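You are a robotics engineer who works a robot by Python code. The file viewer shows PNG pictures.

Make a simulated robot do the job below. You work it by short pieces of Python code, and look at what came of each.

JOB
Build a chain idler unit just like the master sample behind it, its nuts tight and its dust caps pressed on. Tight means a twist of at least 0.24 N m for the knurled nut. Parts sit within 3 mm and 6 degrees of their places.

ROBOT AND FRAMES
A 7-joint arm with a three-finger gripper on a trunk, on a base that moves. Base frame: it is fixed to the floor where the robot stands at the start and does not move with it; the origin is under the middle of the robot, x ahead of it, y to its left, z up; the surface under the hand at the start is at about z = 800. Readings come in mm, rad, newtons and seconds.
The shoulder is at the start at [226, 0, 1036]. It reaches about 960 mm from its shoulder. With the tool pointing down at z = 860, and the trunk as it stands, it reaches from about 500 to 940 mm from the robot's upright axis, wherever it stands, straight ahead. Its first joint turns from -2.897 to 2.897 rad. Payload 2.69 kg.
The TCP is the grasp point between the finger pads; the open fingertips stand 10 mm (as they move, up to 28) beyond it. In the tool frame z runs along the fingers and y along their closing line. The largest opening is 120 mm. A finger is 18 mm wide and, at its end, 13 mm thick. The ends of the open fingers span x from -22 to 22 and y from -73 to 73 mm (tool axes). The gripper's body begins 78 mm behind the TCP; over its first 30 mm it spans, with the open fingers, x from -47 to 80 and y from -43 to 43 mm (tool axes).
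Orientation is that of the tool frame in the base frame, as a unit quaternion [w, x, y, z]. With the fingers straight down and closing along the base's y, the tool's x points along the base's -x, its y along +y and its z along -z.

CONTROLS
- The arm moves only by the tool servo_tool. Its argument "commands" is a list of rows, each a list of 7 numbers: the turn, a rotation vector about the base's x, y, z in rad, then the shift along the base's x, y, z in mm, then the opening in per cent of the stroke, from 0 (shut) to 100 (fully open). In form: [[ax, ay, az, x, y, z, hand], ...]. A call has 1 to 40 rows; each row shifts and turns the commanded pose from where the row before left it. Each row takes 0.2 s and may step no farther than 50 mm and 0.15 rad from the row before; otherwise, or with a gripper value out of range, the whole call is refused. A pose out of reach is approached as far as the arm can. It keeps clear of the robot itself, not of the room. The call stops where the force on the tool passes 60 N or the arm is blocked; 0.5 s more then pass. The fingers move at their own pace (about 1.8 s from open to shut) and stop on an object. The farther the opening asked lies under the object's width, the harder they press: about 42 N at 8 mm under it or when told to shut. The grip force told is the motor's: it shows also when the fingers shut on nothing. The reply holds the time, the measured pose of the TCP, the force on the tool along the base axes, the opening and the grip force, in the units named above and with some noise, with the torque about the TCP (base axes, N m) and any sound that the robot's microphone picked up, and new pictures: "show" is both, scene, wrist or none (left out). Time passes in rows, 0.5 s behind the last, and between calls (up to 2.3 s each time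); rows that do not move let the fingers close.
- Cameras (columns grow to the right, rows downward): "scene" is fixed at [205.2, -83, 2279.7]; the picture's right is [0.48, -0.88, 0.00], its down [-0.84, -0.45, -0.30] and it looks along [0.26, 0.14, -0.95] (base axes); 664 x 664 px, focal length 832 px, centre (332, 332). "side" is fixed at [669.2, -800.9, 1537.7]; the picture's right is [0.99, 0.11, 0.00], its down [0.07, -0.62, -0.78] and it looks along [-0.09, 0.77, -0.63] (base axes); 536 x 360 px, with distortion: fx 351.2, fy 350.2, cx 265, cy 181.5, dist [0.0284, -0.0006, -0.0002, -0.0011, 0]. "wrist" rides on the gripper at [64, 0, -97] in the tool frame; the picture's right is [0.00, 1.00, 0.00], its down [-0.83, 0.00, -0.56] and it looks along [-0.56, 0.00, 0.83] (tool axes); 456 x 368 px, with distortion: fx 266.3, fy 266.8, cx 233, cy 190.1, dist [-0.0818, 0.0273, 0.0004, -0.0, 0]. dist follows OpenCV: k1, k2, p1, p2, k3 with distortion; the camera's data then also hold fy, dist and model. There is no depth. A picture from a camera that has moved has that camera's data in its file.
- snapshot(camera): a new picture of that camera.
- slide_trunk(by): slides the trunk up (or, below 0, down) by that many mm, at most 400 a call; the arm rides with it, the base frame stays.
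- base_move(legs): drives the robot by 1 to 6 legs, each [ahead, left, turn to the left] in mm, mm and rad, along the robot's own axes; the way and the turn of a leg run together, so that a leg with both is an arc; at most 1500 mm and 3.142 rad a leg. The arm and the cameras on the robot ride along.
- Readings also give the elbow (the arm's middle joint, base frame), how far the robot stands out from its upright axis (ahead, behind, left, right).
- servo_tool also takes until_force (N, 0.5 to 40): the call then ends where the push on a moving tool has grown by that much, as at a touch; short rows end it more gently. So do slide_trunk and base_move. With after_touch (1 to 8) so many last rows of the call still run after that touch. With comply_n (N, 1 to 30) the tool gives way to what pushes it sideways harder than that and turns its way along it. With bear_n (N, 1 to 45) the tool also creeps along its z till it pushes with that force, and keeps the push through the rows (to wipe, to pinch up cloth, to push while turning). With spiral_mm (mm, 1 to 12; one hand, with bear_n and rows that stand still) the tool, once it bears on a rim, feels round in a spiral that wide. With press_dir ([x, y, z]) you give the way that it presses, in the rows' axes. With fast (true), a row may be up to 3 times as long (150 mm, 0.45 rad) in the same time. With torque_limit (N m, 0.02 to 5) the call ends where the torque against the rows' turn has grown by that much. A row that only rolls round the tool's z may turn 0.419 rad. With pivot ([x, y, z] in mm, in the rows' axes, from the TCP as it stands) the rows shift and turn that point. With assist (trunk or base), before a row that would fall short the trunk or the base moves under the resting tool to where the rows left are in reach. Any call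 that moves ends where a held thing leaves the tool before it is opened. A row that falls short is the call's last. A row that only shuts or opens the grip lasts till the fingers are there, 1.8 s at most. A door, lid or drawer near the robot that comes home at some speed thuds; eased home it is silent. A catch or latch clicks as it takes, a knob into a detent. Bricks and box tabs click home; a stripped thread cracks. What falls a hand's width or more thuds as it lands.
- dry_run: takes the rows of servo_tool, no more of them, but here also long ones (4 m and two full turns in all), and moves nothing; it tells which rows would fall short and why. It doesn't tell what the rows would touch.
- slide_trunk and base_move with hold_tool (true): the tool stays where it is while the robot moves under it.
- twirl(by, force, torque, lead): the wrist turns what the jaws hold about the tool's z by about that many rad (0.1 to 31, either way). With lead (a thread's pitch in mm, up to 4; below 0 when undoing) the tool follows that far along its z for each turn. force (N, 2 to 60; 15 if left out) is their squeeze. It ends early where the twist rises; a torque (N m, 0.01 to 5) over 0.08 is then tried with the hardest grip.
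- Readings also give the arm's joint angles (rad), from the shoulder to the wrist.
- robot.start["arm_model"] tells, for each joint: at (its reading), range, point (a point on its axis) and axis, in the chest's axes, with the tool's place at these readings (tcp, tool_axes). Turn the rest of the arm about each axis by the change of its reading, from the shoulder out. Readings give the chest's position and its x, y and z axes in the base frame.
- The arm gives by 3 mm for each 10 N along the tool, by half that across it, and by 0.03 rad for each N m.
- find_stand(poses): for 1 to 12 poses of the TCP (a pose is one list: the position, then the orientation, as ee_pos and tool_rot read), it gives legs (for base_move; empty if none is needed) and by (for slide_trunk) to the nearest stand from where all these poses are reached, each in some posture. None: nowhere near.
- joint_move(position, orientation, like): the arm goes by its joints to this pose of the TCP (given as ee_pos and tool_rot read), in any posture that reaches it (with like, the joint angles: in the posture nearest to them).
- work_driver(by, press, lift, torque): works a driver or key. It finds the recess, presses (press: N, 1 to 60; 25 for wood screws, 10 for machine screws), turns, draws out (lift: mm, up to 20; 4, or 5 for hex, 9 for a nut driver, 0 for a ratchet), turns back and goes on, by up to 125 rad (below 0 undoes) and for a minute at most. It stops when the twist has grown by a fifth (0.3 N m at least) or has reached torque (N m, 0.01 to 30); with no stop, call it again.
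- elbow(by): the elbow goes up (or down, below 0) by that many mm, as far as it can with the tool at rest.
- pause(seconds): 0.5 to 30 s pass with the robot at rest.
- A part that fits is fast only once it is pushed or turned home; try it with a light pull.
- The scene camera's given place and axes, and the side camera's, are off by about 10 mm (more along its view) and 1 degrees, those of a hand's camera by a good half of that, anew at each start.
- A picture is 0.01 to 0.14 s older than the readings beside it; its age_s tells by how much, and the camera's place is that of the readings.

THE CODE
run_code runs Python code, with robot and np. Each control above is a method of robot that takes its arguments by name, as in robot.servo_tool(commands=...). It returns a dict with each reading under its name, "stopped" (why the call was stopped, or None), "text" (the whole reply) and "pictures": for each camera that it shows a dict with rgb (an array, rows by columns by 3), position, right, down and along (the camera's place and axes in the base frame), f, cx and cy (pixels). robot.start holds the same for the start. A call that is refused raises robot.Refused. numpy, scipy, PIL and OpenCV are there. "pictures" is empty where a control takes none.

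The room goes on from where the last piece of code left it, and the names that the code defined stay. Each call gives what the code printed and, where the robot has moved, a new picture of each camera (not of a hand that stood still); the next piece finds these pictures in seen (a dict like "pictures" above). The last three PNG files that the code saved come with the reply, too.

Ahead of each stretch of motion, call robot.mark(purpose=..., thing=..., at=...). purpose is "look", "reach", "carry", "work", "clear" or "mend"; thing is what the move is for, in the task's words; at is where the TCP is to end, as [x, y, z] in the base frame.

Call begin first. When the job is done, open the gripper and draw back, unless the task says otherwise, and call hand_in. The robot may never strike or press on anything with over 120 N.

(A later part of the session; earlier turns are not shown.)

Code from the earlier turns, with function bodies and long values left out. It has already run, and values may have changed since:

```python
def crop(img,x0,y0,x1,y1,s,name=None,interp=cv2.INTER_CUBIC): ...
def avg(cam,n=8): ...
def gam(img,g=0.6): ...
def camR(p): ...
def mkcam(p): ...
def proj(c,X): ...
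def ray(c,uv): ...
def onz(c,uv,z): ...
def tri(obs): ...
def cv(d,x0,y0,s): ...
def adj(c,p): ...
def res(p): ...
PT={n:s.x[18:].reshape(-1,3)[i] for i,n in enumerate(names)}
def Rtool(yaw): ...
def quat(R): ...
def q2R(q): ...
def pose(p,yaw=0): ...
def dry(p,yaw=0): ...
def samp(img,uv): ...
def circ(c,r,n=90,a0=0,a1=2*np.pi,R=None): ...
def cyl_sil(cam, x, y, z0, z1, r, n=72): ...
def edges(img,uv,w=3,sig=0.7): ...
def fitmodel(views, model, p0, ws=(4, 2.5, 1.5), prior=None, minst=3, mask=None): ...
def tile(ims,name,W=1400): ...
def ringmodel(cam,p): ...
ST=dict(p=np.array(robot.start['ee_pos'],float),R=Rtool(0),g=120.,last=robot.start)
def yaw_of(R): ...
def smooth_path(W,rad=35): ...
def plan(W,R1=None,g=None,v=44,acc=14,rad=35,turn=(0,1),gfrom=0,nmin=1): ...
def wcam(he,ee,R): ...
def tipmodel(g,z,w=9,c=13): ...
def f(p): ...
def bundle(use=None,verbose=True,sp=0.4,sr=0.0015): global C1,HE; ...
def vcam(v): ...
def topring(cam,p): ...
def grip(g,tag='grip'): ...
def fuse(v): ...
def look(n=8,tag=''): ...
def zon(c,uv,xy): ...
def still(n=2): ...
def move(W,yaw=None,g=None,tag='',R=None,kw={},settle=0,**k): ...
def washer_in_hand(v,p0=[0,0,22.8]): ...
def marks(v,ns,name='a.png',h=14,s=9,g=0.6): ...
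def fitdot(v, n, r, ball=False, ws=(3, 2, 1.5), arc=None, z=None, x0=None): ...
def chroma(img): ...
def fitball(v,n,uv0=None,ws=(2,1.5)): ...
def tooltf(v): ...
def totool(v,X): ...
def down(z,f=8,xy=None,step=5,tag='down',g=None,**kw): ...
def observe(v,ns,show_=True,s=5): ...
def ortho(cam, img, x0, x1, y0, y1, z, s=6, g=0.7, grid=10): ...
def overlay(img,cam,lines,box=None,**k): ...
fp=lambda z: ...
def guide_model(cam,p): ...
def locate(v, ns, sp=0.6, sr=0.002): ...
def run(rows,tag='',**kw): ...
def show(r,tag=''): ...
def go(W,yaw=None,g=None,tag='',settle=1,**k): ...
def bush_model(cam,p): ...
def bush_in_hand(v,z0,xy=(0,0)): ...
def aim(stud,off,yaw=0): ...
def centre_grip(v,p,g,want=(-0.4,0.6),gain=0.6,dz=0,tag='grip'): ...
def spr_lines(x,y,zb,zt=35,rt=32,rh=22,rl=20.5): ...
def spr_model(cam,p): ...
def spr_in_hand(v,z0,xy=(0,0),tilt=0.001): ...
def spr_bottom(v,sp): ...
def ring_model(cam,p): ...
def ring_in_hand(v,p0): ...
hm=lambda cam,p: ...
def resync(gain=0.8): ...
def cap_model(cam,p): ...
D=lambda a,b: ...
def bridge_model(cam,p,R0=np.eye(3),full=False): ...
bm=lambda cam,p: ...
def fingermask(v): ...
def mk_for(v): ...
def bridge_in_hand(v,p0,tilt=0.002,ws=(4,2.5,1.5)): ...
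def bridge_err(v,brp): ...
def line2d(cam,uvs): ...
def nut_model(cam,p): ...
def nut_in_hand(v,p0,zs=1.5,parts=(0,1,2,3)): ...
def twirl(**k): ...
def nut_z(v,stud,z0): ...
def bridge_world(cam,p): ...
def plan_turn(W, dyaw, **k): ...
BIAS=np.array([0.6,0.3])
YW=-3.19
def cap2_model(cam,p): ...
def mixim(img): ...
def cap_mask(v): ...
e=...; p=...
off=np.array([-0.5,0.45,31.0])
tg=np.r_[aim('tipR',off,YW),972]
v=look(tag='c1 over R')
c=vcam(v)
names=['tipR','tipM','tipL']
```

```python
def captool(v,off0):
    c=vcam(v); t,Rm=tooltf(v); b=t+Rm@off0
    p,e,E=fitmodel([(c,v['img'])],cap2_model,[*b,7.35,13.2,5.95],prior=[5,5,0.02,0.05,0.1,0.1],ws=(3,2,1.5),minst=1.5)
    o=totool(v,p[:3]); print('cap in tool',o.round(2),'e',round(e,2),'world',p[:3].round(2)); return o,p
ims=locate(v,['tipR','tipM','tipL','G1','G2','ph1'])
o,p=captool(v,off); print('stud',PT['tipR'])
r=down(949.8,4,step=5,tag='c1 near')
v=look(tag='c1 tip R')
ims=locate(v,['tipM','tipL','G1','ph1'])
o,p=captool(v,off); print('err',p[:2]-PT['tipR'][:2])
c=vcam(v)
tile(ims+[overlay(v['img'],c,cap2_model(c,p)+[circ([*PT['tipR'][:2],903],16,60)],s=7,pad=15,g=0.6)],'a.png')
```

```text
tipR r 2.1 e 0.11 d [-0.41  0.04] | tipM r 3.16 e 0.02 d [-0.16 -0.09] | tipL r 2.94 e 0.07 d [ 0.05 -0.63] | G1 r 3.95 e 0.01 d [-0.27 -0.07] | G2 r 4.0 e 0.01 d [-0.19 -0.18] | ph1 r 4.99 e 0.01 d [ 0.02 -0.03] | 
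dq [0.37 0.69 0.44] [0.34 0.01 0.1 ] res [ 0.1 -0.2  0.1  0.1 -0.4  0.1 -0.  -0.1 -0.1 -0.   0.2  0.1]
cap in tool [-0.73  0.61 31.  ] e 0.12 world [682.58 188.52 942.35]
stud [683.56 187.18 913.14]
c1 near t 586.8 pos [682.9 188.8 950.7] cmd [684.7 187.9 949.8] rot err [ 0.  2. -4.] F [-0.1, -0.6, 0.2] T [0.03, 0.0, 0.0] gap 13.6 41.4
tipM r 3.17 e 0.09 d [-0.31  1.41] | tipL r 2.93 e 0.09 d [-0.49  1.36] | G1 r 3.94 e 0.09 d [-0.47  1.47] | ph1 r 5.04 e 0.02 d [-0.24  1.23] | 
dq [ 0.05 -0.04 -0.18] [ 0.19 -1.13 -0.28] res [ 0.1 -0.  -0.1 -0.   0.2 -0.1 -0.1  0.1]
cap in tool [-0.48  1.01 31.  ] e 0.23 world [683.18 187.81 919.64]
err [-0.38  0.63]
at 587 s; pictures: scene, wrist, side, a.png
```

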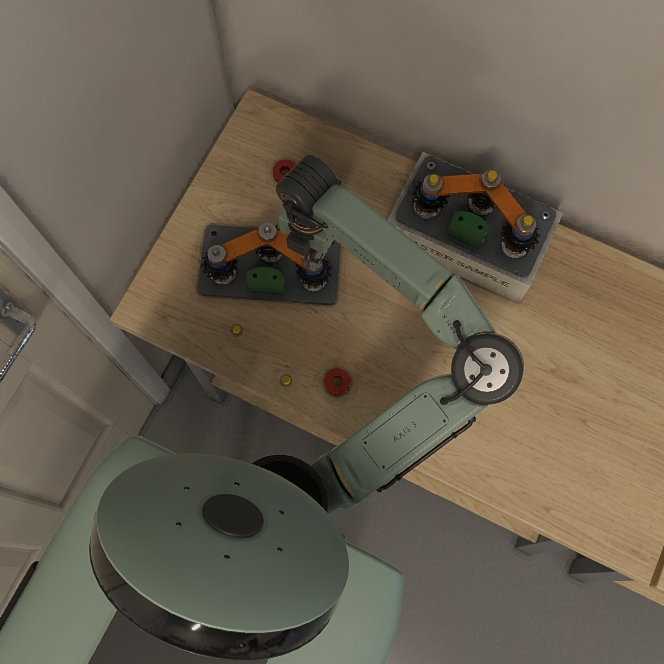

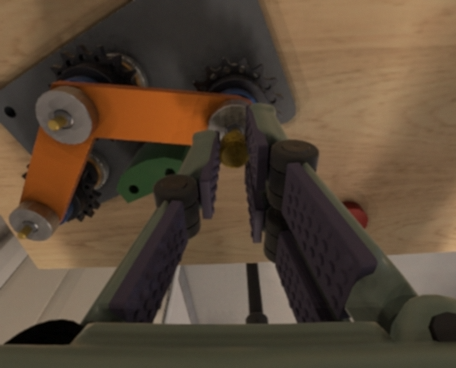

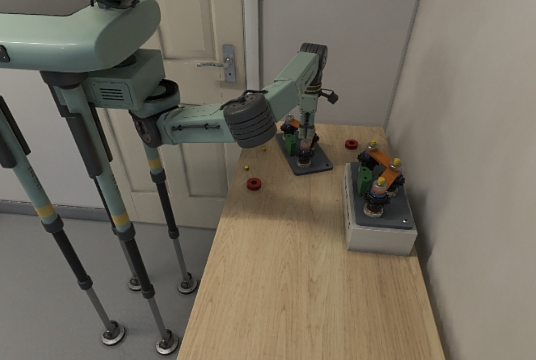

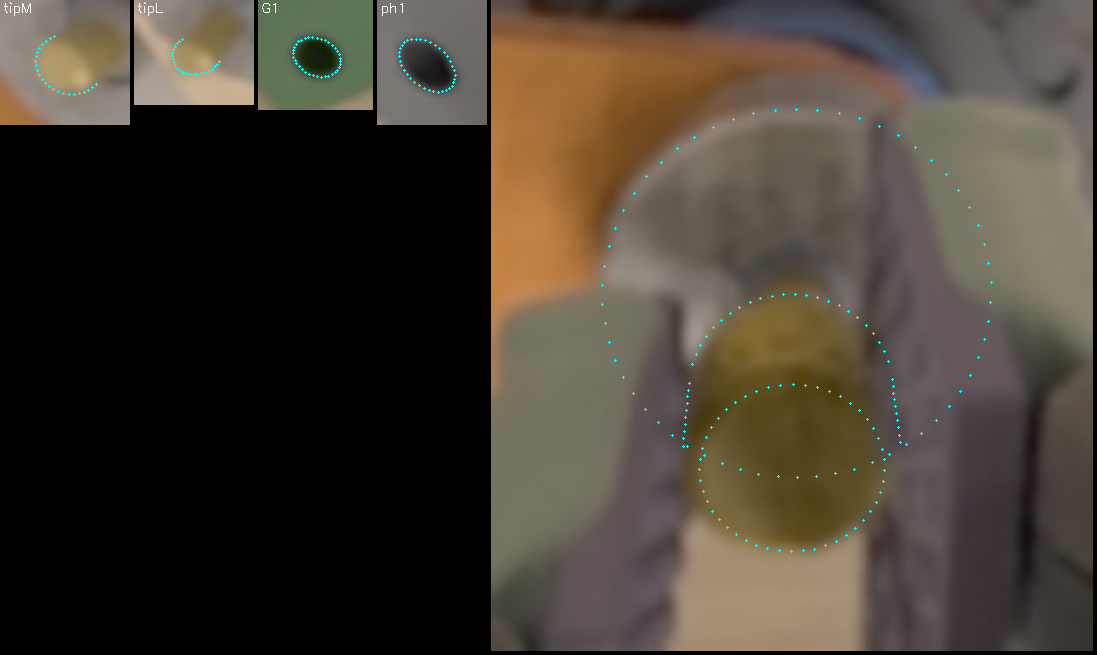

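```python
r=down(932,6,xy=ST['p'][:2]+[0.3,-0.7],step=2,tag='c1 touch')
print(r['text'])
v=look(tag='c1 touch R')
ims=locate(v,['tipM','tipL','G1','ph1'],sp=1.0)
o,p=captool(v,off); print('err',p[:2]-PT['tipR'][:2])
c=vcam(v)
tile(ims+[overlay(v['img'],c,cap2_model(c,p)+[circ([*PT['tipR'][:2],903],16,60)],s=7,pad=15,g=0.6)],'a.png')
```

```text
c1 touch t 588.9 pos [683.5 186.8 938.1] cmd [685.  187.2 938.1] rot err [ 2. -0. -6.] F [1.3, 0.0, 0.8] T [-0.01, -0.04, 0.01] gap 13.6 41.7
    ["stopped in row 8: the force on the tool changed by as much as was asked; the commanded pose now lies on the row's line, as far along as the tool got"]
time: 588.9
ee_pos: [683.5, 186.8, 938.1]
tool_rot: [-0.001, 1.0, -0.027, 0.0]
force: [1.3, 0.0, 0.8]
ft_torque: [-0.01, -0.04, 0.01]
finger_gap: 13.6
finger_force: 41.7
joint angles: [0.649, 1.916, -1.435, 1.941, -1.201, 1.567, 1.367]
elbow: [559.8, -152.6, 1160.7]
joints allow a turn about the tool's z of: [1.745, -4.363]
trunk travel left (down, up): [-613.0, 0.0]
robot x, y, heading: [45.4, 23.0, -0.004]
stands out: [726.0, 306.0, 306.0, 306.0]
chest position: [168.9, 24.8, 1036.4]
chest axes: [[1.0, -0.0019, 0.0], [0.0019, 1.0, 0.0], [0.0, 0.0, 1.0]]
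stopped in row 8: the force on the tool changed by as much as was asked; the commanded pose now lies on the row's line, as far along as the tool got
tipM r 3.14 e 0.1 d [0.12 0.43] | tipL r 2.93 e 0.1 d [ 0.52 -0.11] | G1 r 3.93 e 0.09 d [0.18 0.78] | ph1 r 5.27 e 0.01 d [0.43 0.87] | 
dq [-0.94  1.37  0.63] [ 0.06 -0.65  0.39] res [-0.  -0.  -0.4  0.1  0.2 -0.2  0.4  0.1]
cap in tool [-0.63  0.73 31.  ] e 0.16 world [683.48 187.07 907.24]
err [-0.09 -0.11]
at 589 s; pictures: scene, wrist, side, a.png
```

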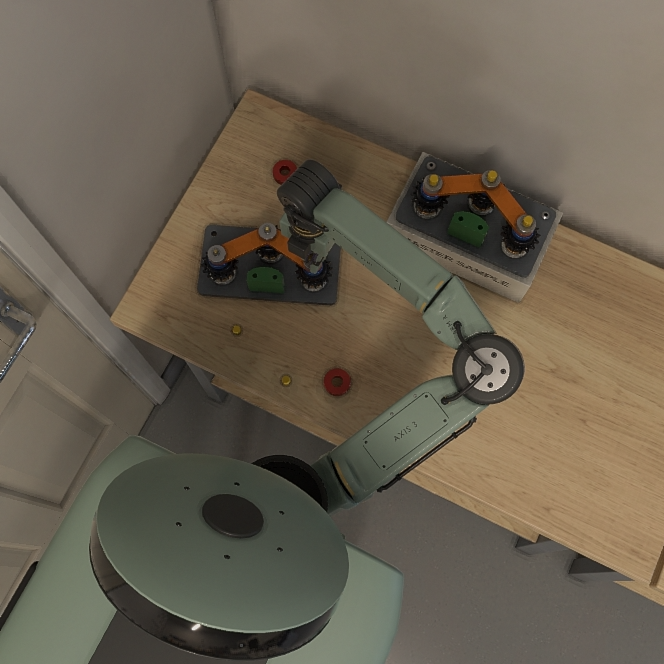

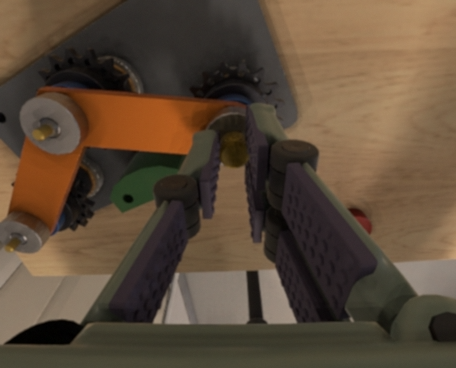

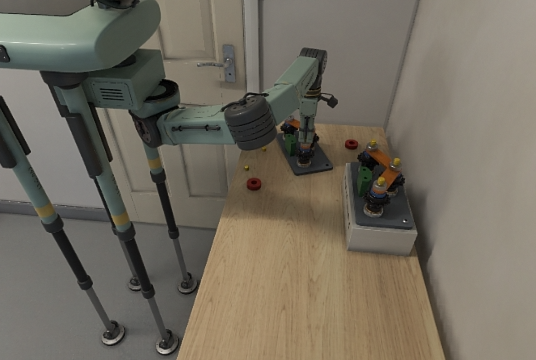

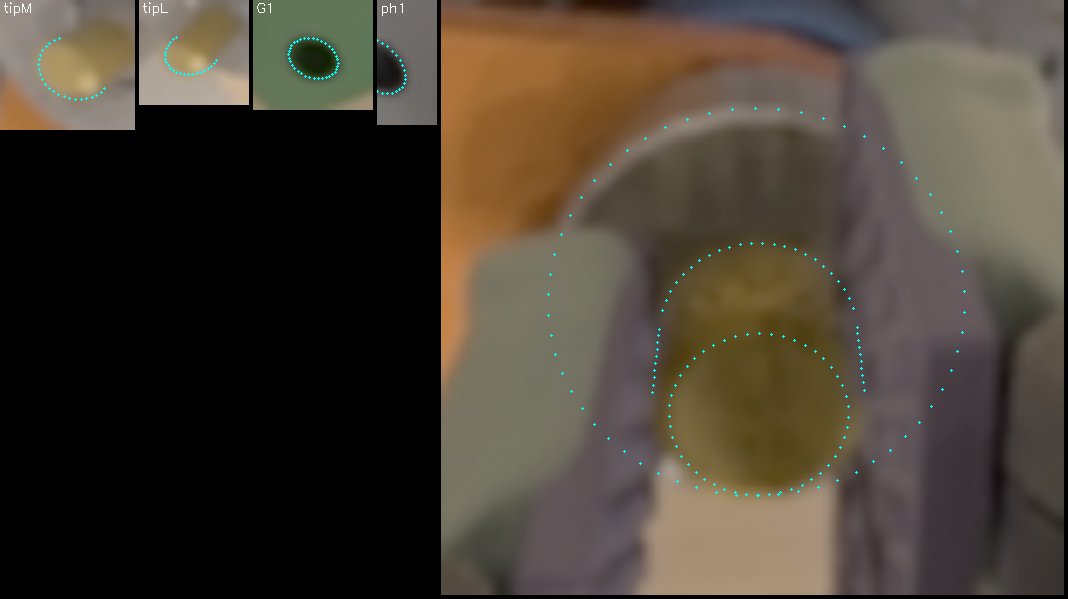

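```python
robot.mark(purpose='work',thing='dust cap',at=[683.6,187.2,935])
r=run([[0,0,0,0,0,0,5]]*6,'c1 press',bear_n=20)
print(r['text'])
v=look(tag='c1 pressed R')
ims=locate(v,['tipM','tipL','G1'],sp=1.0)
o,p=captool(v,off); print('err',p[:2]-PT['tipR'][:2])
c=vcam(v)
tile(ims+[overlay(v['img'],c,cap2_model(c,p)+[circ([*PT['tipR'][:2],903],16,60)],s=7,pad=15,g=0.6)],'a.png')
```

```text
c1 press t 590.2 pos [683.3 186.8 938. ] cmd [683.3 186.8 938. ] rot err [ 4. -6. -6.] F [2.8, -0.3, 19.6] T [-0.01, 0.0, 0.04] gap 13.6 41.9
    ['mean force: [3.2, 0.13, 17.18]', 'heard: snap']
time: 590.2
ee_pos: [683.3, 186.8, 938.0]
tool_rot: [-0.002, 1.0, -0.027, 0.003]
force: [2.8, -0.3, 19.6]
mean force: [3.2, 0.13, 17.18]
ft_torque: [-0.01, 0.0, 0.04]
finger_gap: 13.6
finger_force: 41.9
joint angles: [0.651, 1.915, -1.435, 1.944, -1.206, 1.562, 1.367]
elbow: [559.6, -153.3, 1162.7]
joints allow a turn about the tool's z of: [1.745, -4.363]
trunk travel left (down, up): [-613.0, 0.0]
robot x, y, heading: [45.4, 23.0, -0.004]
stands out: [725.0, 306.0, 306.0, 306.0]
chest position: [169.3, 23.8, 1035.8]
chest axes: [[1.0, -0.0019, 0.001], [0.0019, 1.0, 0.0003], [-0.001, -0.0003, 1.0]]
heard: snap
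tipM r 3.15 e 0.11 d [ 0.52 -0.18] | tipL r 2.95 e 0.09 d [ 0.87 -0.59] | G1 r 3.97 e 0.1 d [0.45 0.13] | 
dq [ 0.34 -0.13  0.03] [-0.29 -0.26  0.49] res [ 0.   0.1 -0.1  0.1  0.1 -0.2]
cap in tool [-0.71  0.9  31.  ] e 0.21 world [683.42 186.63 907.5 ]
err [-0.14 -0.55]
at 590 s; pictures: scene, wrist, side, a.png
```

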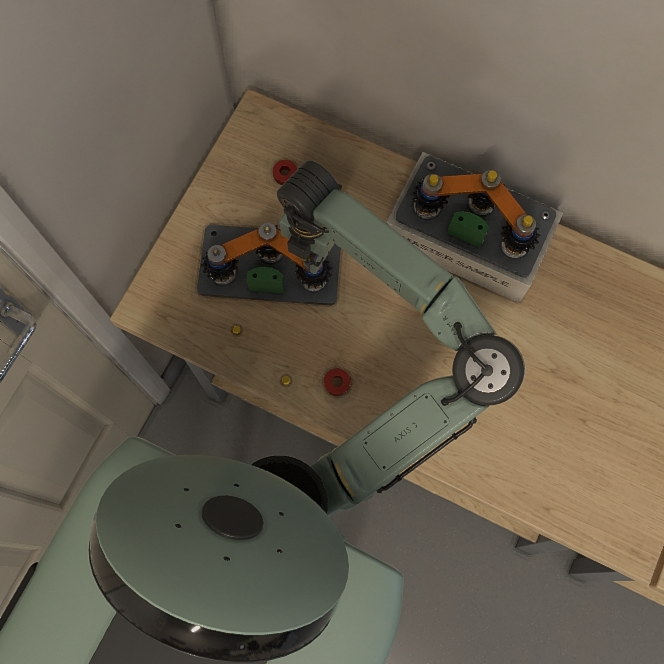

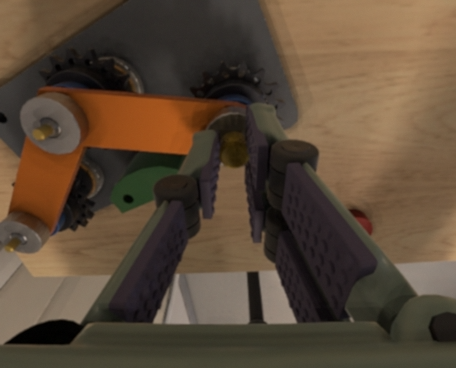

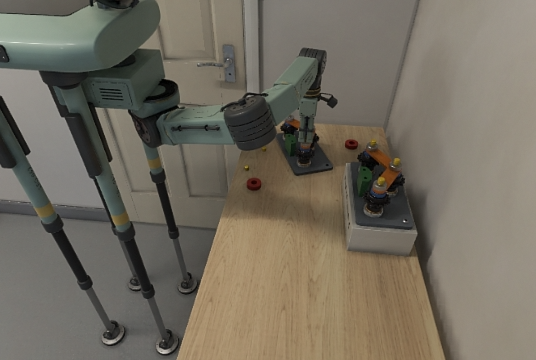

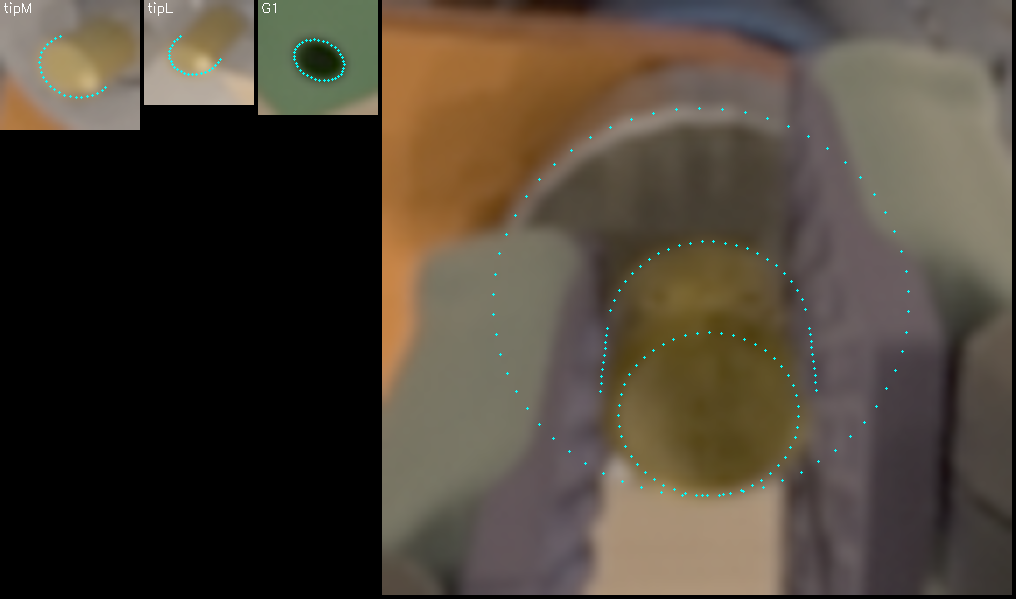

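```python
robot.mark(purpose='work',thing='dust cap',at=[683.6,187.2,939])
r=run([[0,0,0,0,0,3.5,5],[0,0,0,0,0,3.3,5],[0,0,0,0,0,0,5],[0,0,0,0,0,0,5],[0,0,0,0,0,0,5]],'c1 pull')
print(r['text'])
v=look(tag='c1 pull R')
ims=locate(v,['tipM','tipL','G1'],sp=1.0)
o,p=captool(v,off); print('err',p[:2]-PT['tipR'][:2])
```

```text
c1 pull t 591.3 pos [683.6 186.9 938.1] cmd [683.3 186.8 944.8] rot err [ 8. -2. -4.] F [3.3, 1.0, 4.1] T [0.14, -0.07, 0.02] gap 13.6 41.5
    ['mean force: [2.74, 1.32, 4.48]']
time: 591.3
ee_pos: [683.6, 186.9, 938.1]
tool_rot: [-0.004, 1.0, -0.026, 0.001]
force: [3.3, 1.0, 4.1]
mean force: [2.74, 1.32, 4.48]
ft_torque: [0.14, -0.07, 0.02]
finger_gap: 13.6
finger_force: 41.5
joint angles: [0.653, 1.915, -1.433, 1.944, -1.203, 1.562, 1.367]
elbow: [559.6, -153.3, 1162.7]
joints allow a turn about the tool's z of: [1.745, -4.363]
trunk travel left (down, up): [-613.0, 0.0]
robot x, y, heading: [45.4, 23.1, -0.004]
stands out: [726.0, 306.0, 306.0, 306.0]
chest position: [169.6, 24.6, 1035.4]
chest axes: [[1.0, -0.0019, 0.0001], [0.0019, 1.0, 0.0], [-0.0001, 0.0, 1.0]]
tipM r 3.15 e 0.1 d [-0.13  0.28] | tipL r 2.96 e 0.1 d [-0.22 -0.04] | G1 r 3.97 e 0.01 d [-0.28  0.53] | 
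dq [ 0.03 -0.11 -0.7 ] [ 0.17 -0.39  0.13] res [ 0.1  0.1 -0.3 -0.1  0.3 -0.1]
cap in tool [-0.53  0.81 31.  ] e 0.19 world [683.9  186.97 907.48]
err [ 0.34 -0.21]
at 591 s; pictures: scene, wrist, side
```

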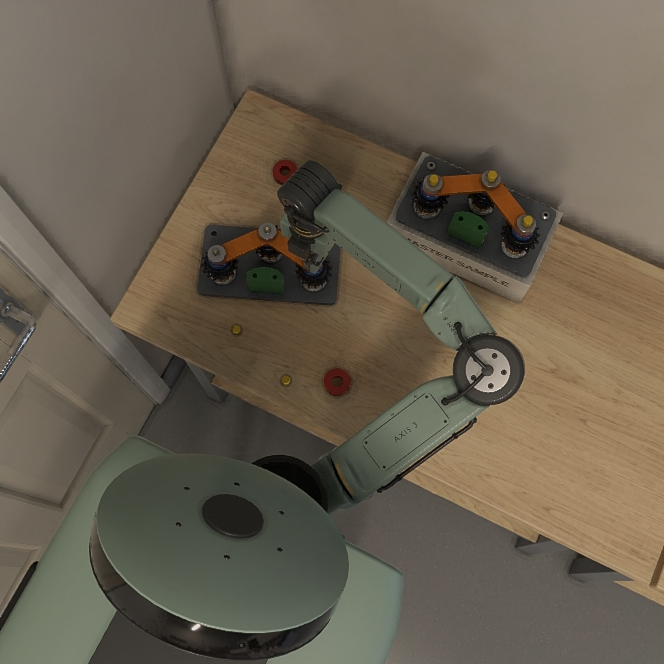

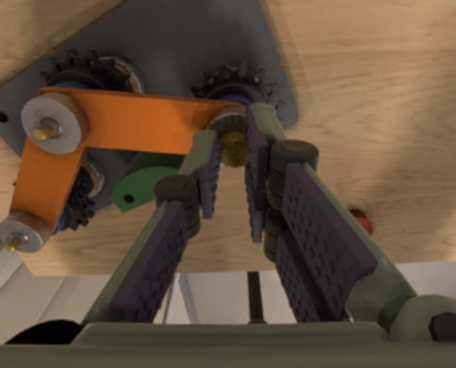

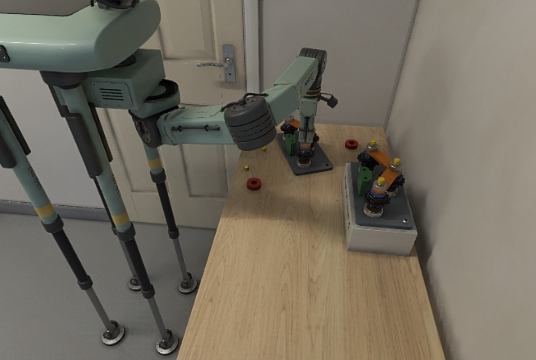

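```python
r=run([[0,0,0,0,0,3.6,5],[0,0,0,0,0,0,5],[0,0,0,0,0,0,5],[0,0,0,0,0,0,5]],'c1 pull2')
v=look(tag='c1 pull2 R')
ims=locate(v,['tipM','tipL','G1'],sp=1.0)
o,p=captool(v,off); print('err',p[:2]-PT['tipR'][:2])
```

```text
c1 pull2 t 592.2 pos [683.9 187.  938.3] cmd [683.3 186.8 948.4] rot err [ 6. -2. -6.] F [2.7, 2.5, -4.8] T [0.17, -0.17, 0.0] gap 13.6 41.7
    ['mean force: [3.58, 1.97, -4.62]']
tipM r 3.16 e 0.11 d [0.09 0.24] | tipL r 2.93 e 0.1 d [ 0.04 -0.02] | G1 r 3.98 e 0.09 d [-0.09  0.45] | 
dq [ 0.07 -0.15 -0.46] [-0.02 -0.35  0.13] res [ 0.1  0.1 -0.2 -0.   0.2 -0.2]
cap in tool [-0.49  0.79 31.  ] e 0.16 world [684.09 187.09 907.62]
err [ 0.52 -0.09]
at 592 s; pictures: scene, wrist, side
```

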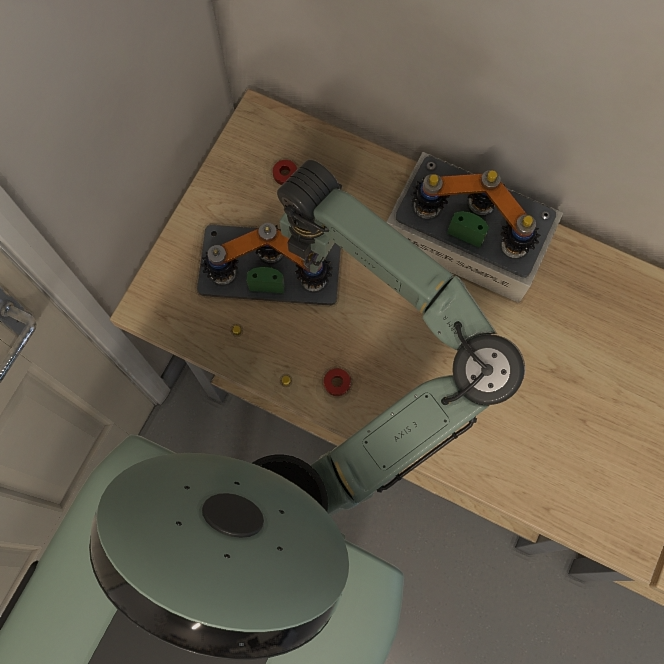

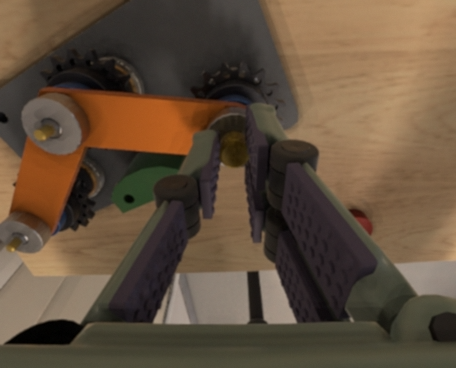

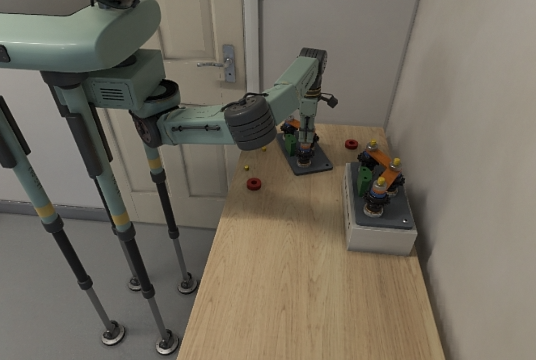

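```python
ST['p']=np.array([684.3,187.0,940.3])
robot.mark(purpose='clear',thing='dust cap',at=[683.6,187.2,965])
r=run([[0,0,0,0,0,-1.5,32/1.2]],'c1 release')
tg=np.r_[PT['cap1'][:2]+BIAS,835.5]
robot.mark(purpose='reach',thing='dust cap',at=tg.tolist())
rows=plan([np.r_[ST['p'][:2],978],np.r_[tg[:2]+[8,-4],955],np.r_[tg[:2],885],tg],Rtool(YW),32,rad=35)
P=ST['p']+np.cumsum(np.array(rows)[:,3:6],0); print(P.round(0))
rows+=[[0,0,0,0,0,0,32/1.2]]
t=robot.dry_run(commands=rows)['text']; print(t); assert 'every row' in t
r=run(rows,'cap1 at')
v=look(tag='cap1 at'); c=vcam(v)
p,e,E=fitmodel([(c,chroma(v['img']))],cap_model,[*PT['cap1'][:2],812.5,7.3,12.3,0],prior=[5,5,0.05,0.3,0.3,1],ws=(6,4,2.5,1.5))
p,e,E=fitmodel([(c,v['img'])],cap2_model,[*p[:2],800.2,7.4,13.2,5.95],prior=[5,5,0.05,0.1,0.3,0.1],ws=(2.5,1.5,1.2),minst=1.5)
print(p.round(2),round(e,2),'bottom in tool',totool(v,p[:3]).round(2))
tile([overlay(v['img'],c,cap2_model(c,p),s=8,pad=25,g=0.6)],'a.png')
```

```text
c1 release t 593.0 pos [682.3 187.  940.5] cmd [684.3 187.  938.8] rot err [ 2.  6. -8.] F [-0.8, -0.2, 0.3] T [-0.02, -0.01, -0.03] gap 31.6 0.6
[[684. 187. 948.]
 [677. 191. 968.]
 [647. 208. 972.]
 [611. 228. 966.]
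 [576. 247. 960.]
 [545. 265. 942.]
 [536. 269. 902.]
 [534. 270. 867.]
 [534. 270. 845.]
 [534. 270. 836.]]
every row is in reach
cap1 at t 595.4 pos [531.3 270.2 835.8] cmd [533.9 270.2 835.5] rot err [ 0.  6. -8.] F [-0.6, 0.1, 0.0] T [-0.02, -0.02, 0.0] gap 31.6 0.0
[534.28 270.55 800.2    7.4   13.96   6.09] 0.12 bottom in tool [ 2.36  0.26 34.08]
at 595 s; pictures: scene, wrist, side, a.png
```

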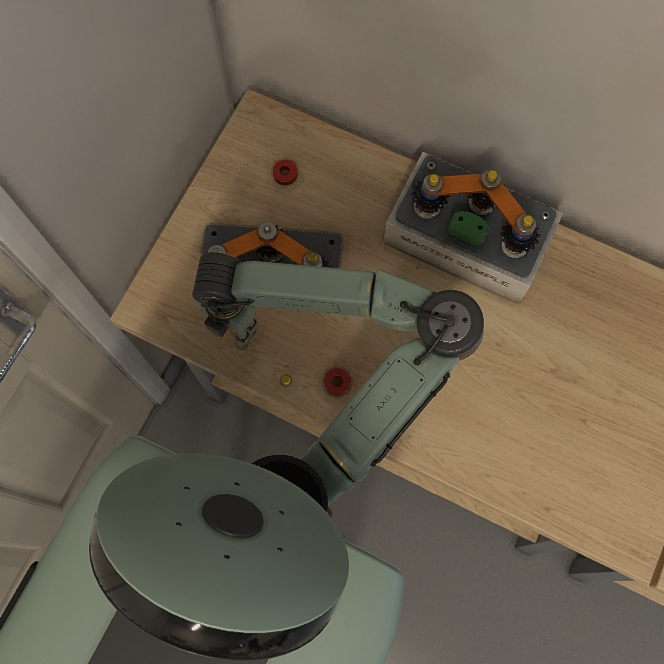

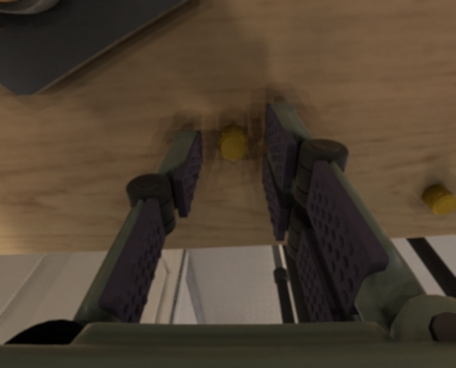

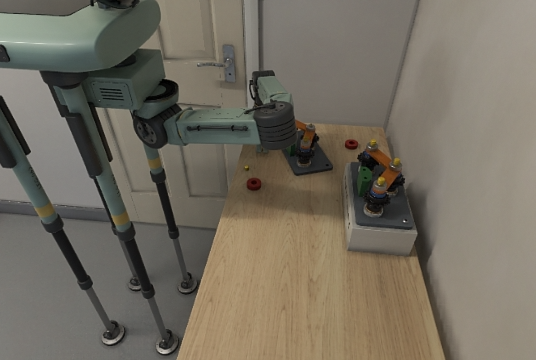

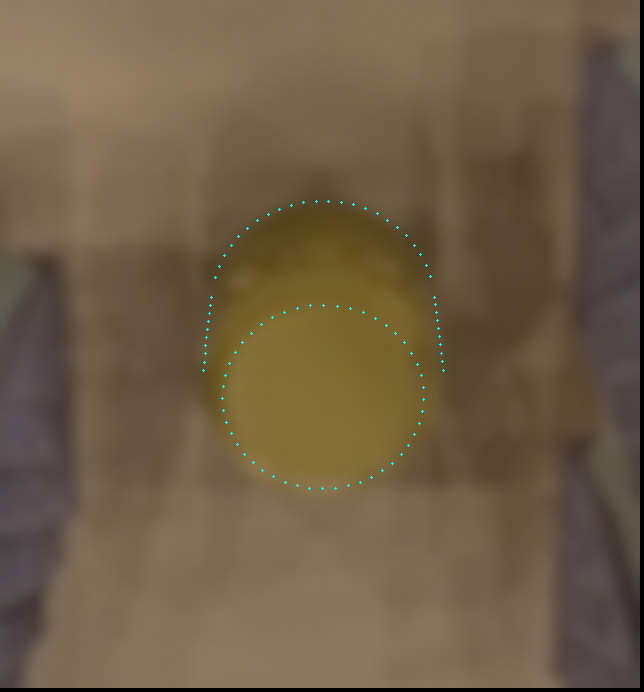

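```python
robot.mark(purpose='reach',thing='dust cap',at=[534.3,270.5,831])
r=run([[0,0,0,1.6,0.3,-4,24/1.2],[0,0,0,0,0,0,6/1.2]],'cap1 grip')
v=look(tag='cap1 gripped'); c=vcam(v)
p,e,E=fitmodel([(c,v['img'])],cap2_model,[*v['ee'][:2],800.2,7.4,13.2,5.95],prior=[5,5,0.05,0.05,0.3,0.1],ws=(4,2.5,1.5),minst=1.5)
off=totool(v,p[:3]); print(p.round(2),round(e,2),'bottom in tool',off.round(2))
tile([overlay(v['img'],c,cap2_model(c,p),s=12,pad=10,g=0.6),crop(gam(v['img'],0.6),170,90,310,250,5)],'a.png')
```

```text
cap1 grip t 596.5 pos [532.6 270.7 830.8] cmd [535.5 270.5 831.5] rot err [ 2.  6. -8.] F [-0.7, -0.1, 0.6] T [-0.01, 0.0, 0.02] gap 13.7 28.8
[534.71 270.61 800.2    6.62  14.59   5.77] 0.09 bottom in tool [ 1.03  0.53 29.69]
at 597 s; pictures: scene, wrist, side, a.png
```

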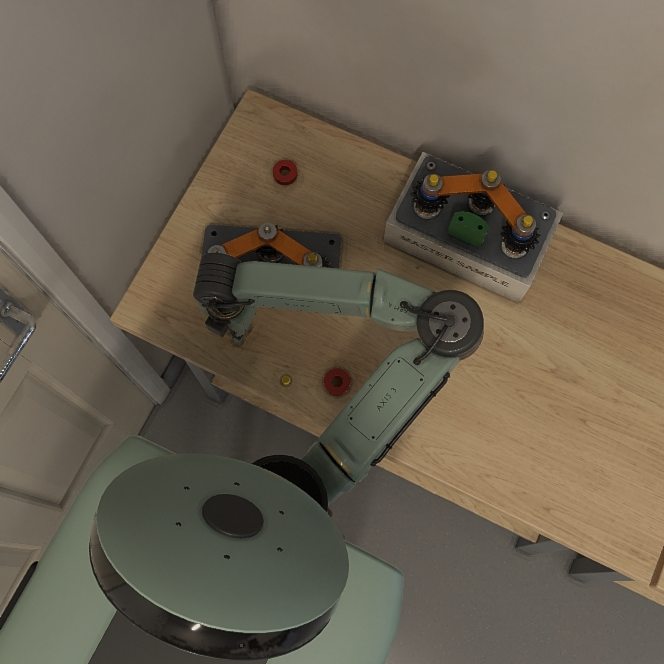

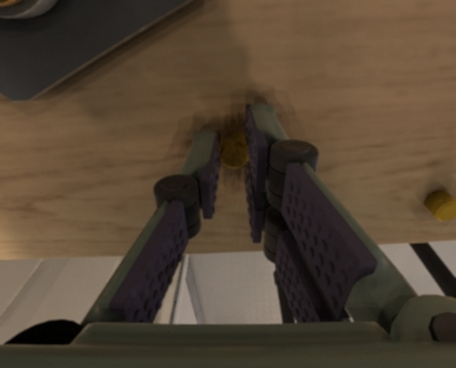

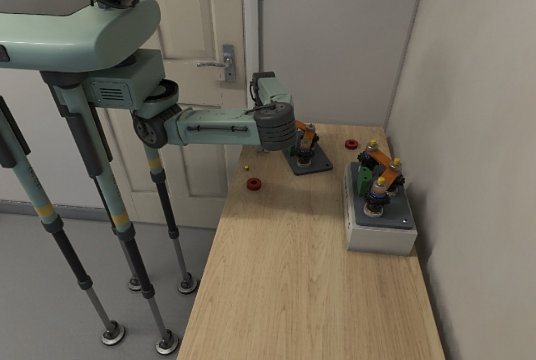

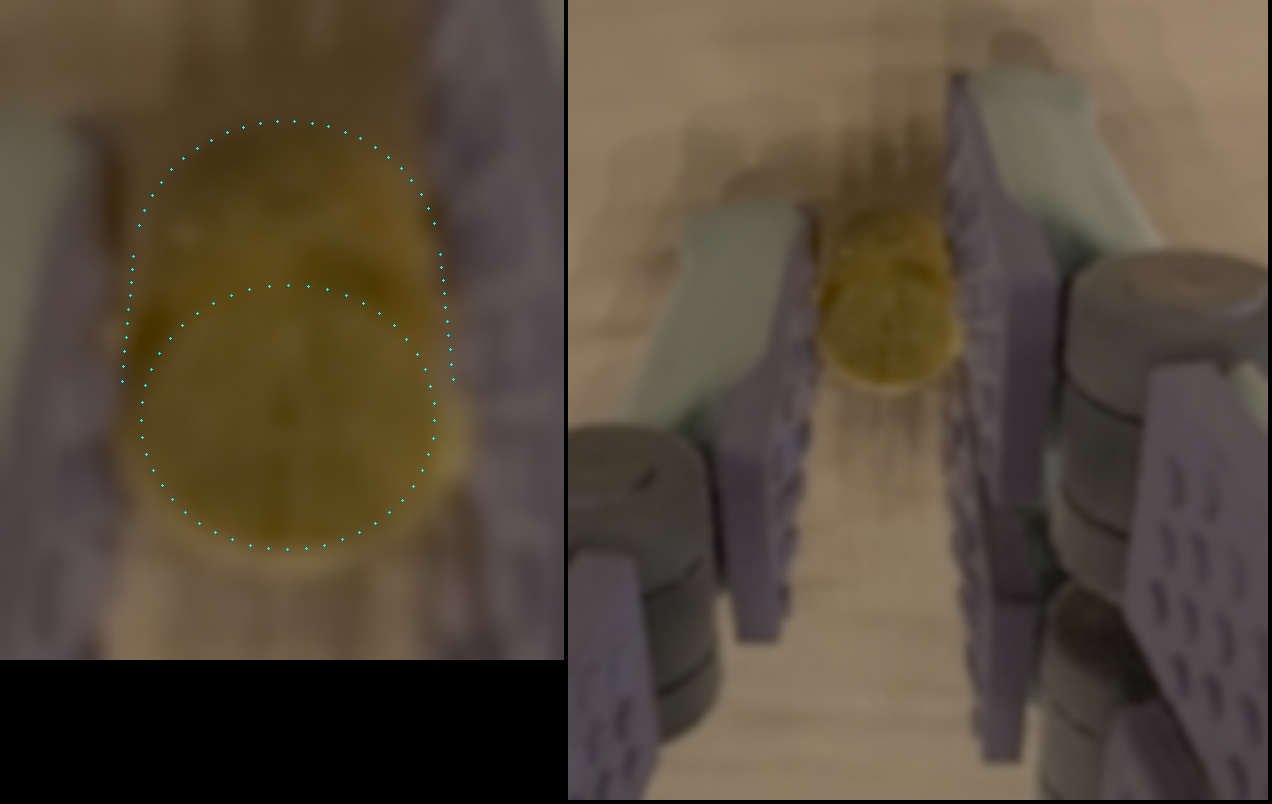

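```python
off=np.array([-0.1,0.6,30.4])
tg=np.r_[aim('tipL',off,YW),970]
robot.mark(purpose='carry',thing='dust cap',at=[*PT['tipL'][:2],938])
W=[np.r_[ST['p'][:2]+[3,3],915],np.r_[tg[:2]-[38,33],980],tg]
rows=plan(W,Rtool(YW),rad=40); P=ST['p']+np.cumsum(np.array(rows)[:,3:6],0); print(np.c_[P,np.linalg.norm(P[:,:2]-PT['tipL'][:2],axis=1)].round(0))
r=go(W,YW,tag='c2 over L',settle=2,rad=40)
v=look(tag='c2 over L'); c=vcam(v)
names=['tipM','tipL']
tile([overlay(v['img'],c,[circ(PT[n],3,16) for n in names]+[circ(PT[n],2,12) for n in ['G1','G2','ph1','ph2','red2']],box=(0,0,456,368),s=3,g=0.7)],'a.png')
```

```text
[[536. 271. 841. 113.]
 [537. 272. 863. 112.]
 [539. 274. 897. 108.]
 [552. 286. 934.  91.]
 [574. 304. 963.  62.]
 [598. 326. 974.  30.]
 [615. 340. 972.   8.]
 [622. 346. 970.   1.]]
c2 over L t 598.6 pos [619.9 346.  968.7] cmd [621.6 346.2 970. ] rot err [-0.  0. -6.] F [-0.1, -0.3, -0.6] T [0.02, 0.01, -0.03] gap 13.7 28.5
    ['mean force: [0.12, -0.15, 0.39]']
at 599 s; pictures: scene, wrist, side, a.png
```

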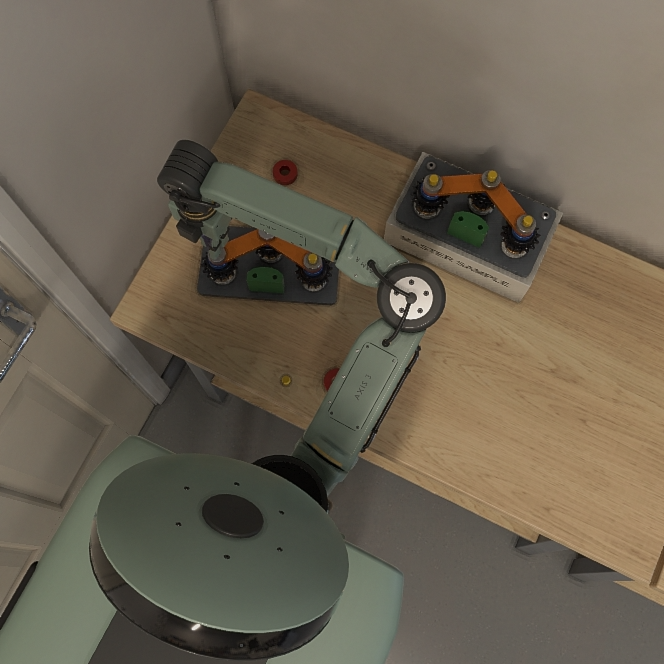

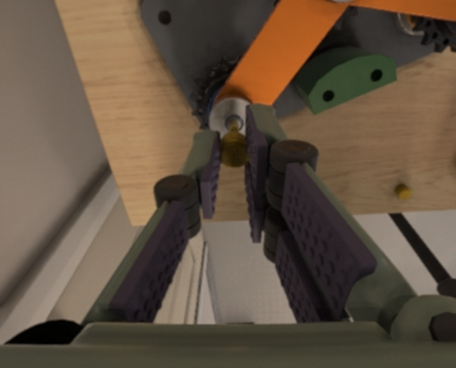

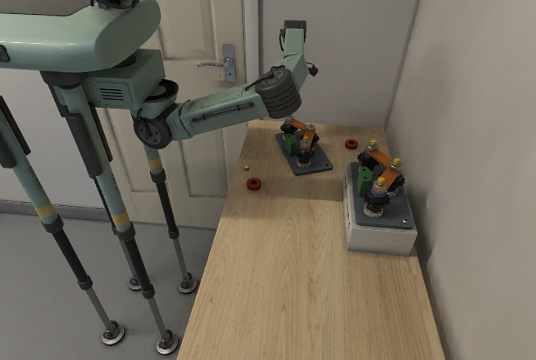

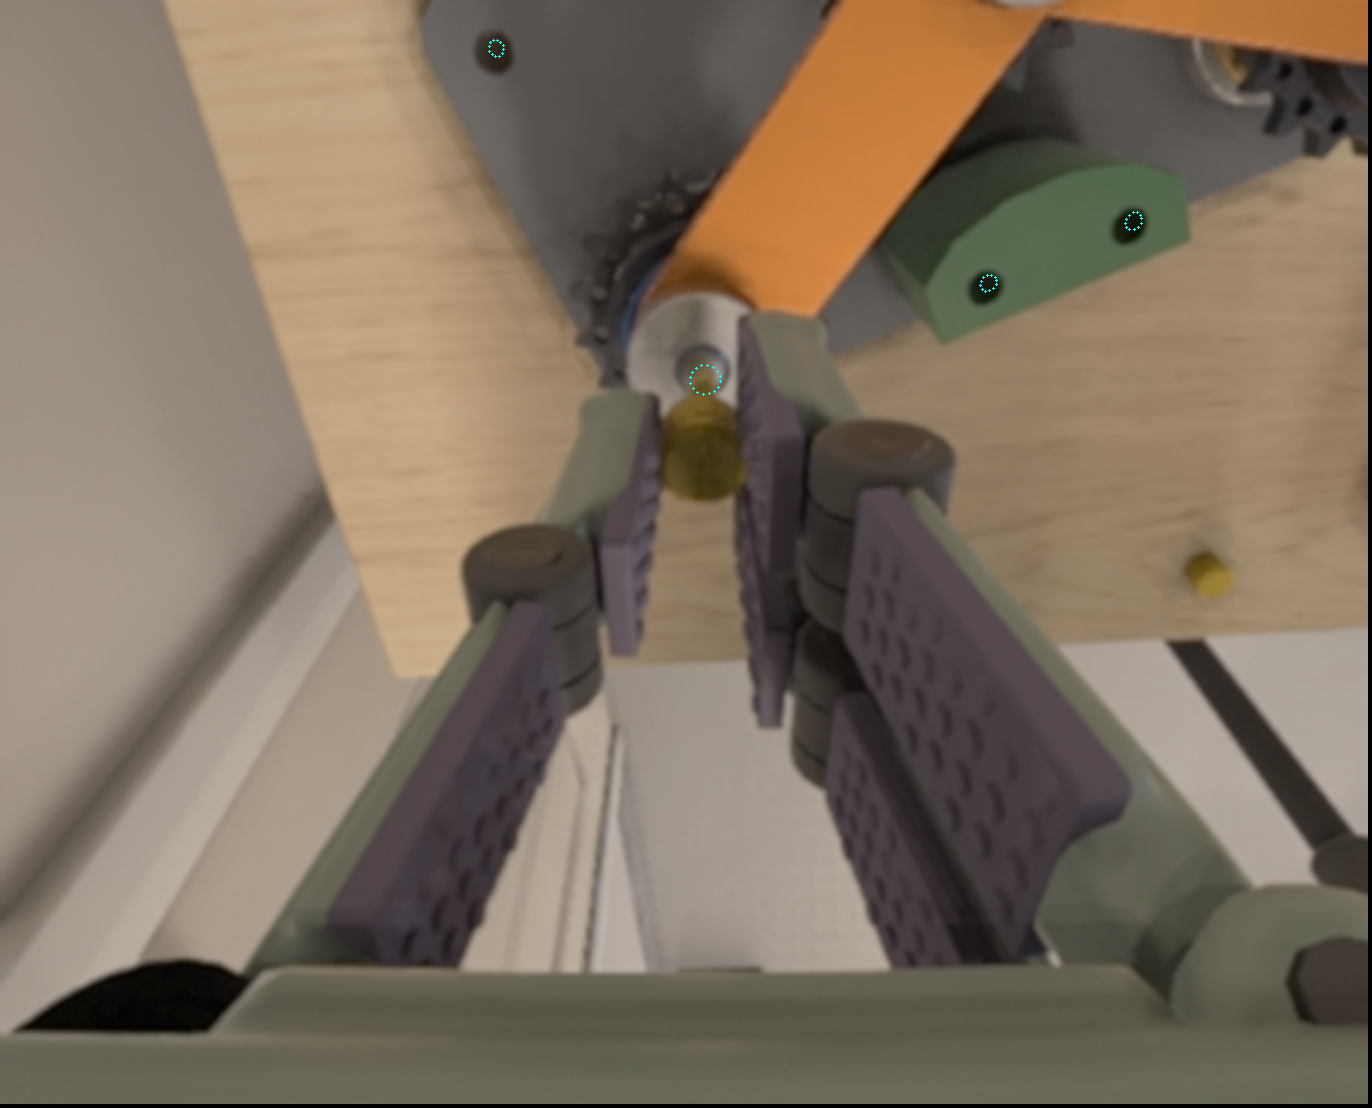

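```python
ims=locate(v,['G1','G2','ph1'],sp=1.0)
o,p=captool(v,off); err=p[:2]-PT['tipL'][:2]; print('err',err, 'tool',tooltf(v)[0])
r=down(949.8,4,xy=ST['p'][:2]-0.4*err,step=5,tag='c2 near',g=0)
v=look(tag='c2 tip L')
ims=locate(v,['G1','G2','ph1'],sp=1.0)
o,p=captool(v,off); err=p[:2]-PT['tipL'][:2]; print('err',err)
c=vcam(v)
tile(ims+[overlay(v['img'],c,cap2_model(c,p)+[circ([*PT['tipL'][:2],903],16,60)],s=7,pad=15,g=0.6)],'a.png')
```

```text
G1 r 4.17 e 0.09 d [-1.21  0.71] | G2 r 4.15 e 0.02 d [-1.18  0.82] | ph1 r 5.28 e 0.1 d [-1.04  0.91] | 
dq [-0.42 -0.17  0.41] [ 1.07 -0.79 -0.18] res [-0.1 -0.1  0.1 -0.   0.1  0. ]
cap in tool [-0.   0.5 30.4] e 0.19 world [621.33 345.35 937.47]
err [0.43 0.09] tool [621.37 345.86 967.87]
c2 near t 600.0 pos [619.7 346.  949. ] cmd [621.5 346.1 949.8] rot err [-0.  0. -6.] F [-1.0, 0.7, -0.1] T [0.03, -0.02, 0.03] gap 13.7 28.8
G1 r 4.22 e 0.05 d [0.5 0.8] | G2 r 4.22 e 0.01 d [0.55 0.85] | ph1 r 5.34 e 0.11 d [0.61 1.19] | 
dq [-0.58  0.31 -0.23] [-0.55 -0.92 -0.33] res [-0.1 -0.   0.   0.   0.1  0. ]
cap in tool [ 0.58  0.33 30.4 ] e 0.17 world [621.16 344.66 918.02]
err [ 0.26 -0.59]
at 600 s; pictures: scene, wrist, side, a.png
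```

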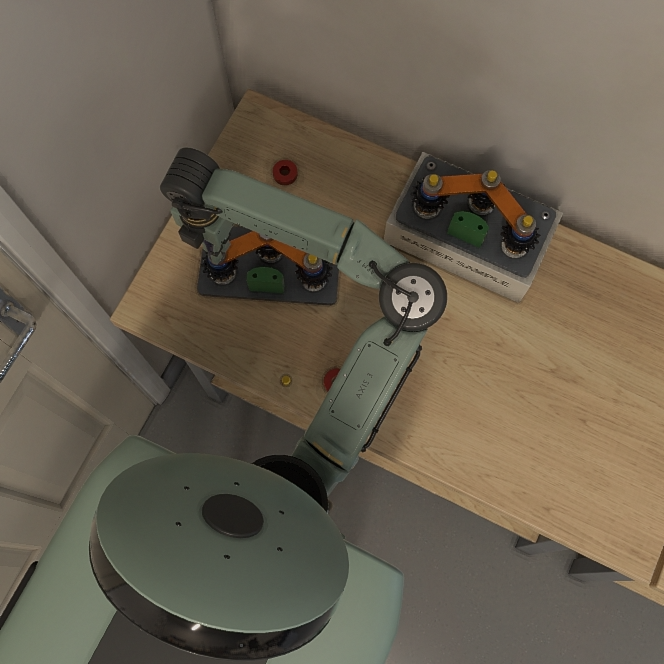

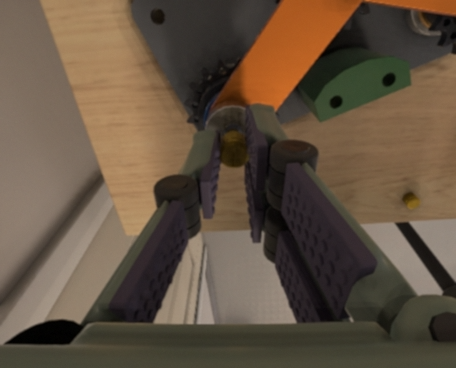

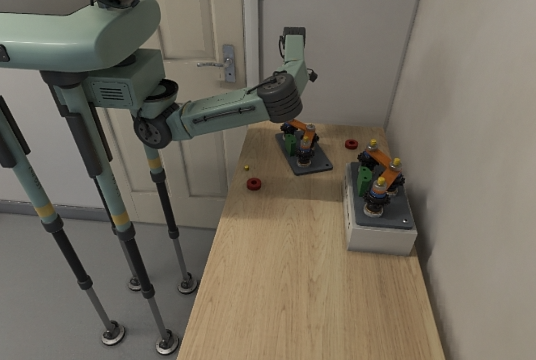

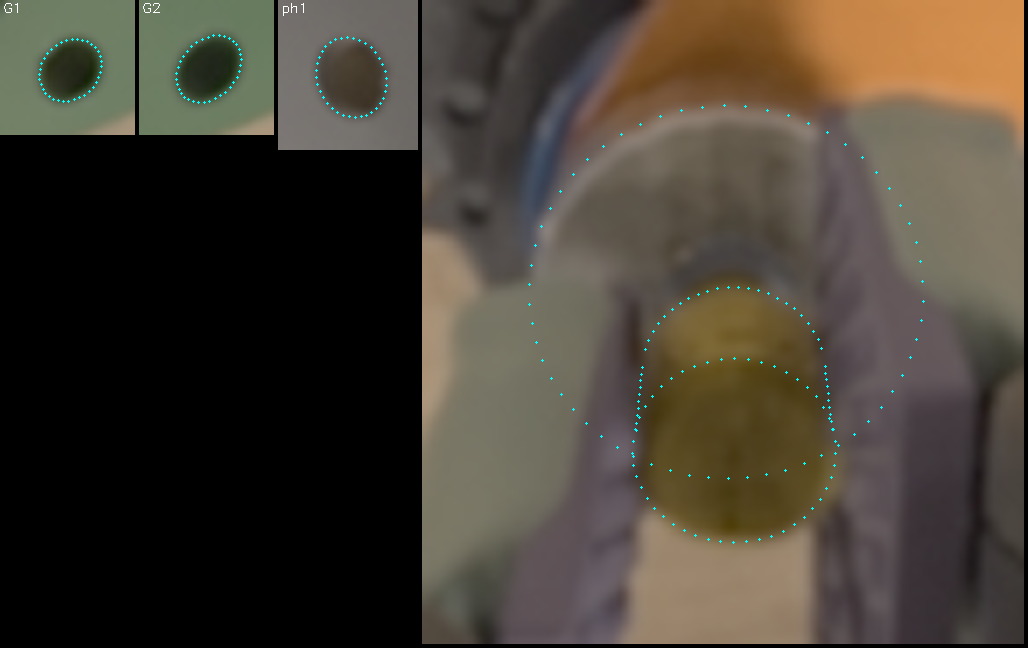

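```python
r=down(931,6,xy=ST['p'][:2]+[0.2,0.3],step=2,tag='c2 touch')
cmdxy=ST['p'][:2].copy()
v=look(tag='c2 touch L')
ims=locate(v,['G1','G2'],sp=1.0)
o,p=captool(v,off); print('err',p[:2]-PT['tipL'][:2])
if r['stopped'] and p[2]<909.5:
    robot.mark(purpose='work',thing='dust cap',at=[*PT['tipL'][:2],937])
    r=run([[0,0,0,0,0,0,0]]*6,'c2 press',bear_n=20)
    v=look(tag='c2 pressed L')
    ims=locate(v,['G1','G2'],sp=1.0)
    o,p=captool(v,off); print('err',p[:2]-PT['tipL'][:2])
c=vcam(v)
tile(ims+[overlay(v['img'],c,cap2_model(c,p)+[circ([*PT['tipL'][:2],903],16,60)],s=7,pad=15,g=0.6)],'a.png')
```

```text
c2 touch t 602.4 pos [620.6 346.1 938.3] cmd [621.7 346.4 938.3] rot err [-0.  0. -6.] F [2.7, -1.5, 1.4] T [-0.01, 0.0, -0.04] gap 13.7 28.5
    ['heard: snap', "stopped in row 9: the force on the tool changed by as much as was asked; the commanded pose now lies on the row's line, as far along as the tool got"]
G1 r 4.2 e 0.05 d [0.45 0.82] | G2 r 4.19 e 0.07 d [0.4  1.01] | 
dq [-0.36  0.03 -0.11] [-0.24 -0.59  0.54] res [-0.   0.   0.1  0. ]
cap in tool [ 0.47  0.4  30.4 ] e 0.19 world [621.78 345.23 907.59]
err [ 0.88 -0.03]
c2 press t 603.7 pos [620.5 346.1 938.2] cmd [620.5 346.1 938.2] rot err [ 4. -4. -8.] F [1.4, -1.5, 20.7] T [-0.08, 0.0, -0.01] gap 13.2 27.7
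    ['mean force: [1.26, -1.88, 16.3]']
G1 r 4.21 e 0.08 d [0.44 0.79] | G2 r 4.19 e 0.01 d [0.41 0.88] | 
dq [-0.28  0.07 -0.12] [-0.29 -0.6   0.37] res [0. 0. 0. 0.]
cap in tool [ 0.27  0.44 30.4 ] e 0.19 world [621.61 345.38 907.75]
err [0.71 0.13]
at 604 s; pictures: scene, wrist, side, a.png
```

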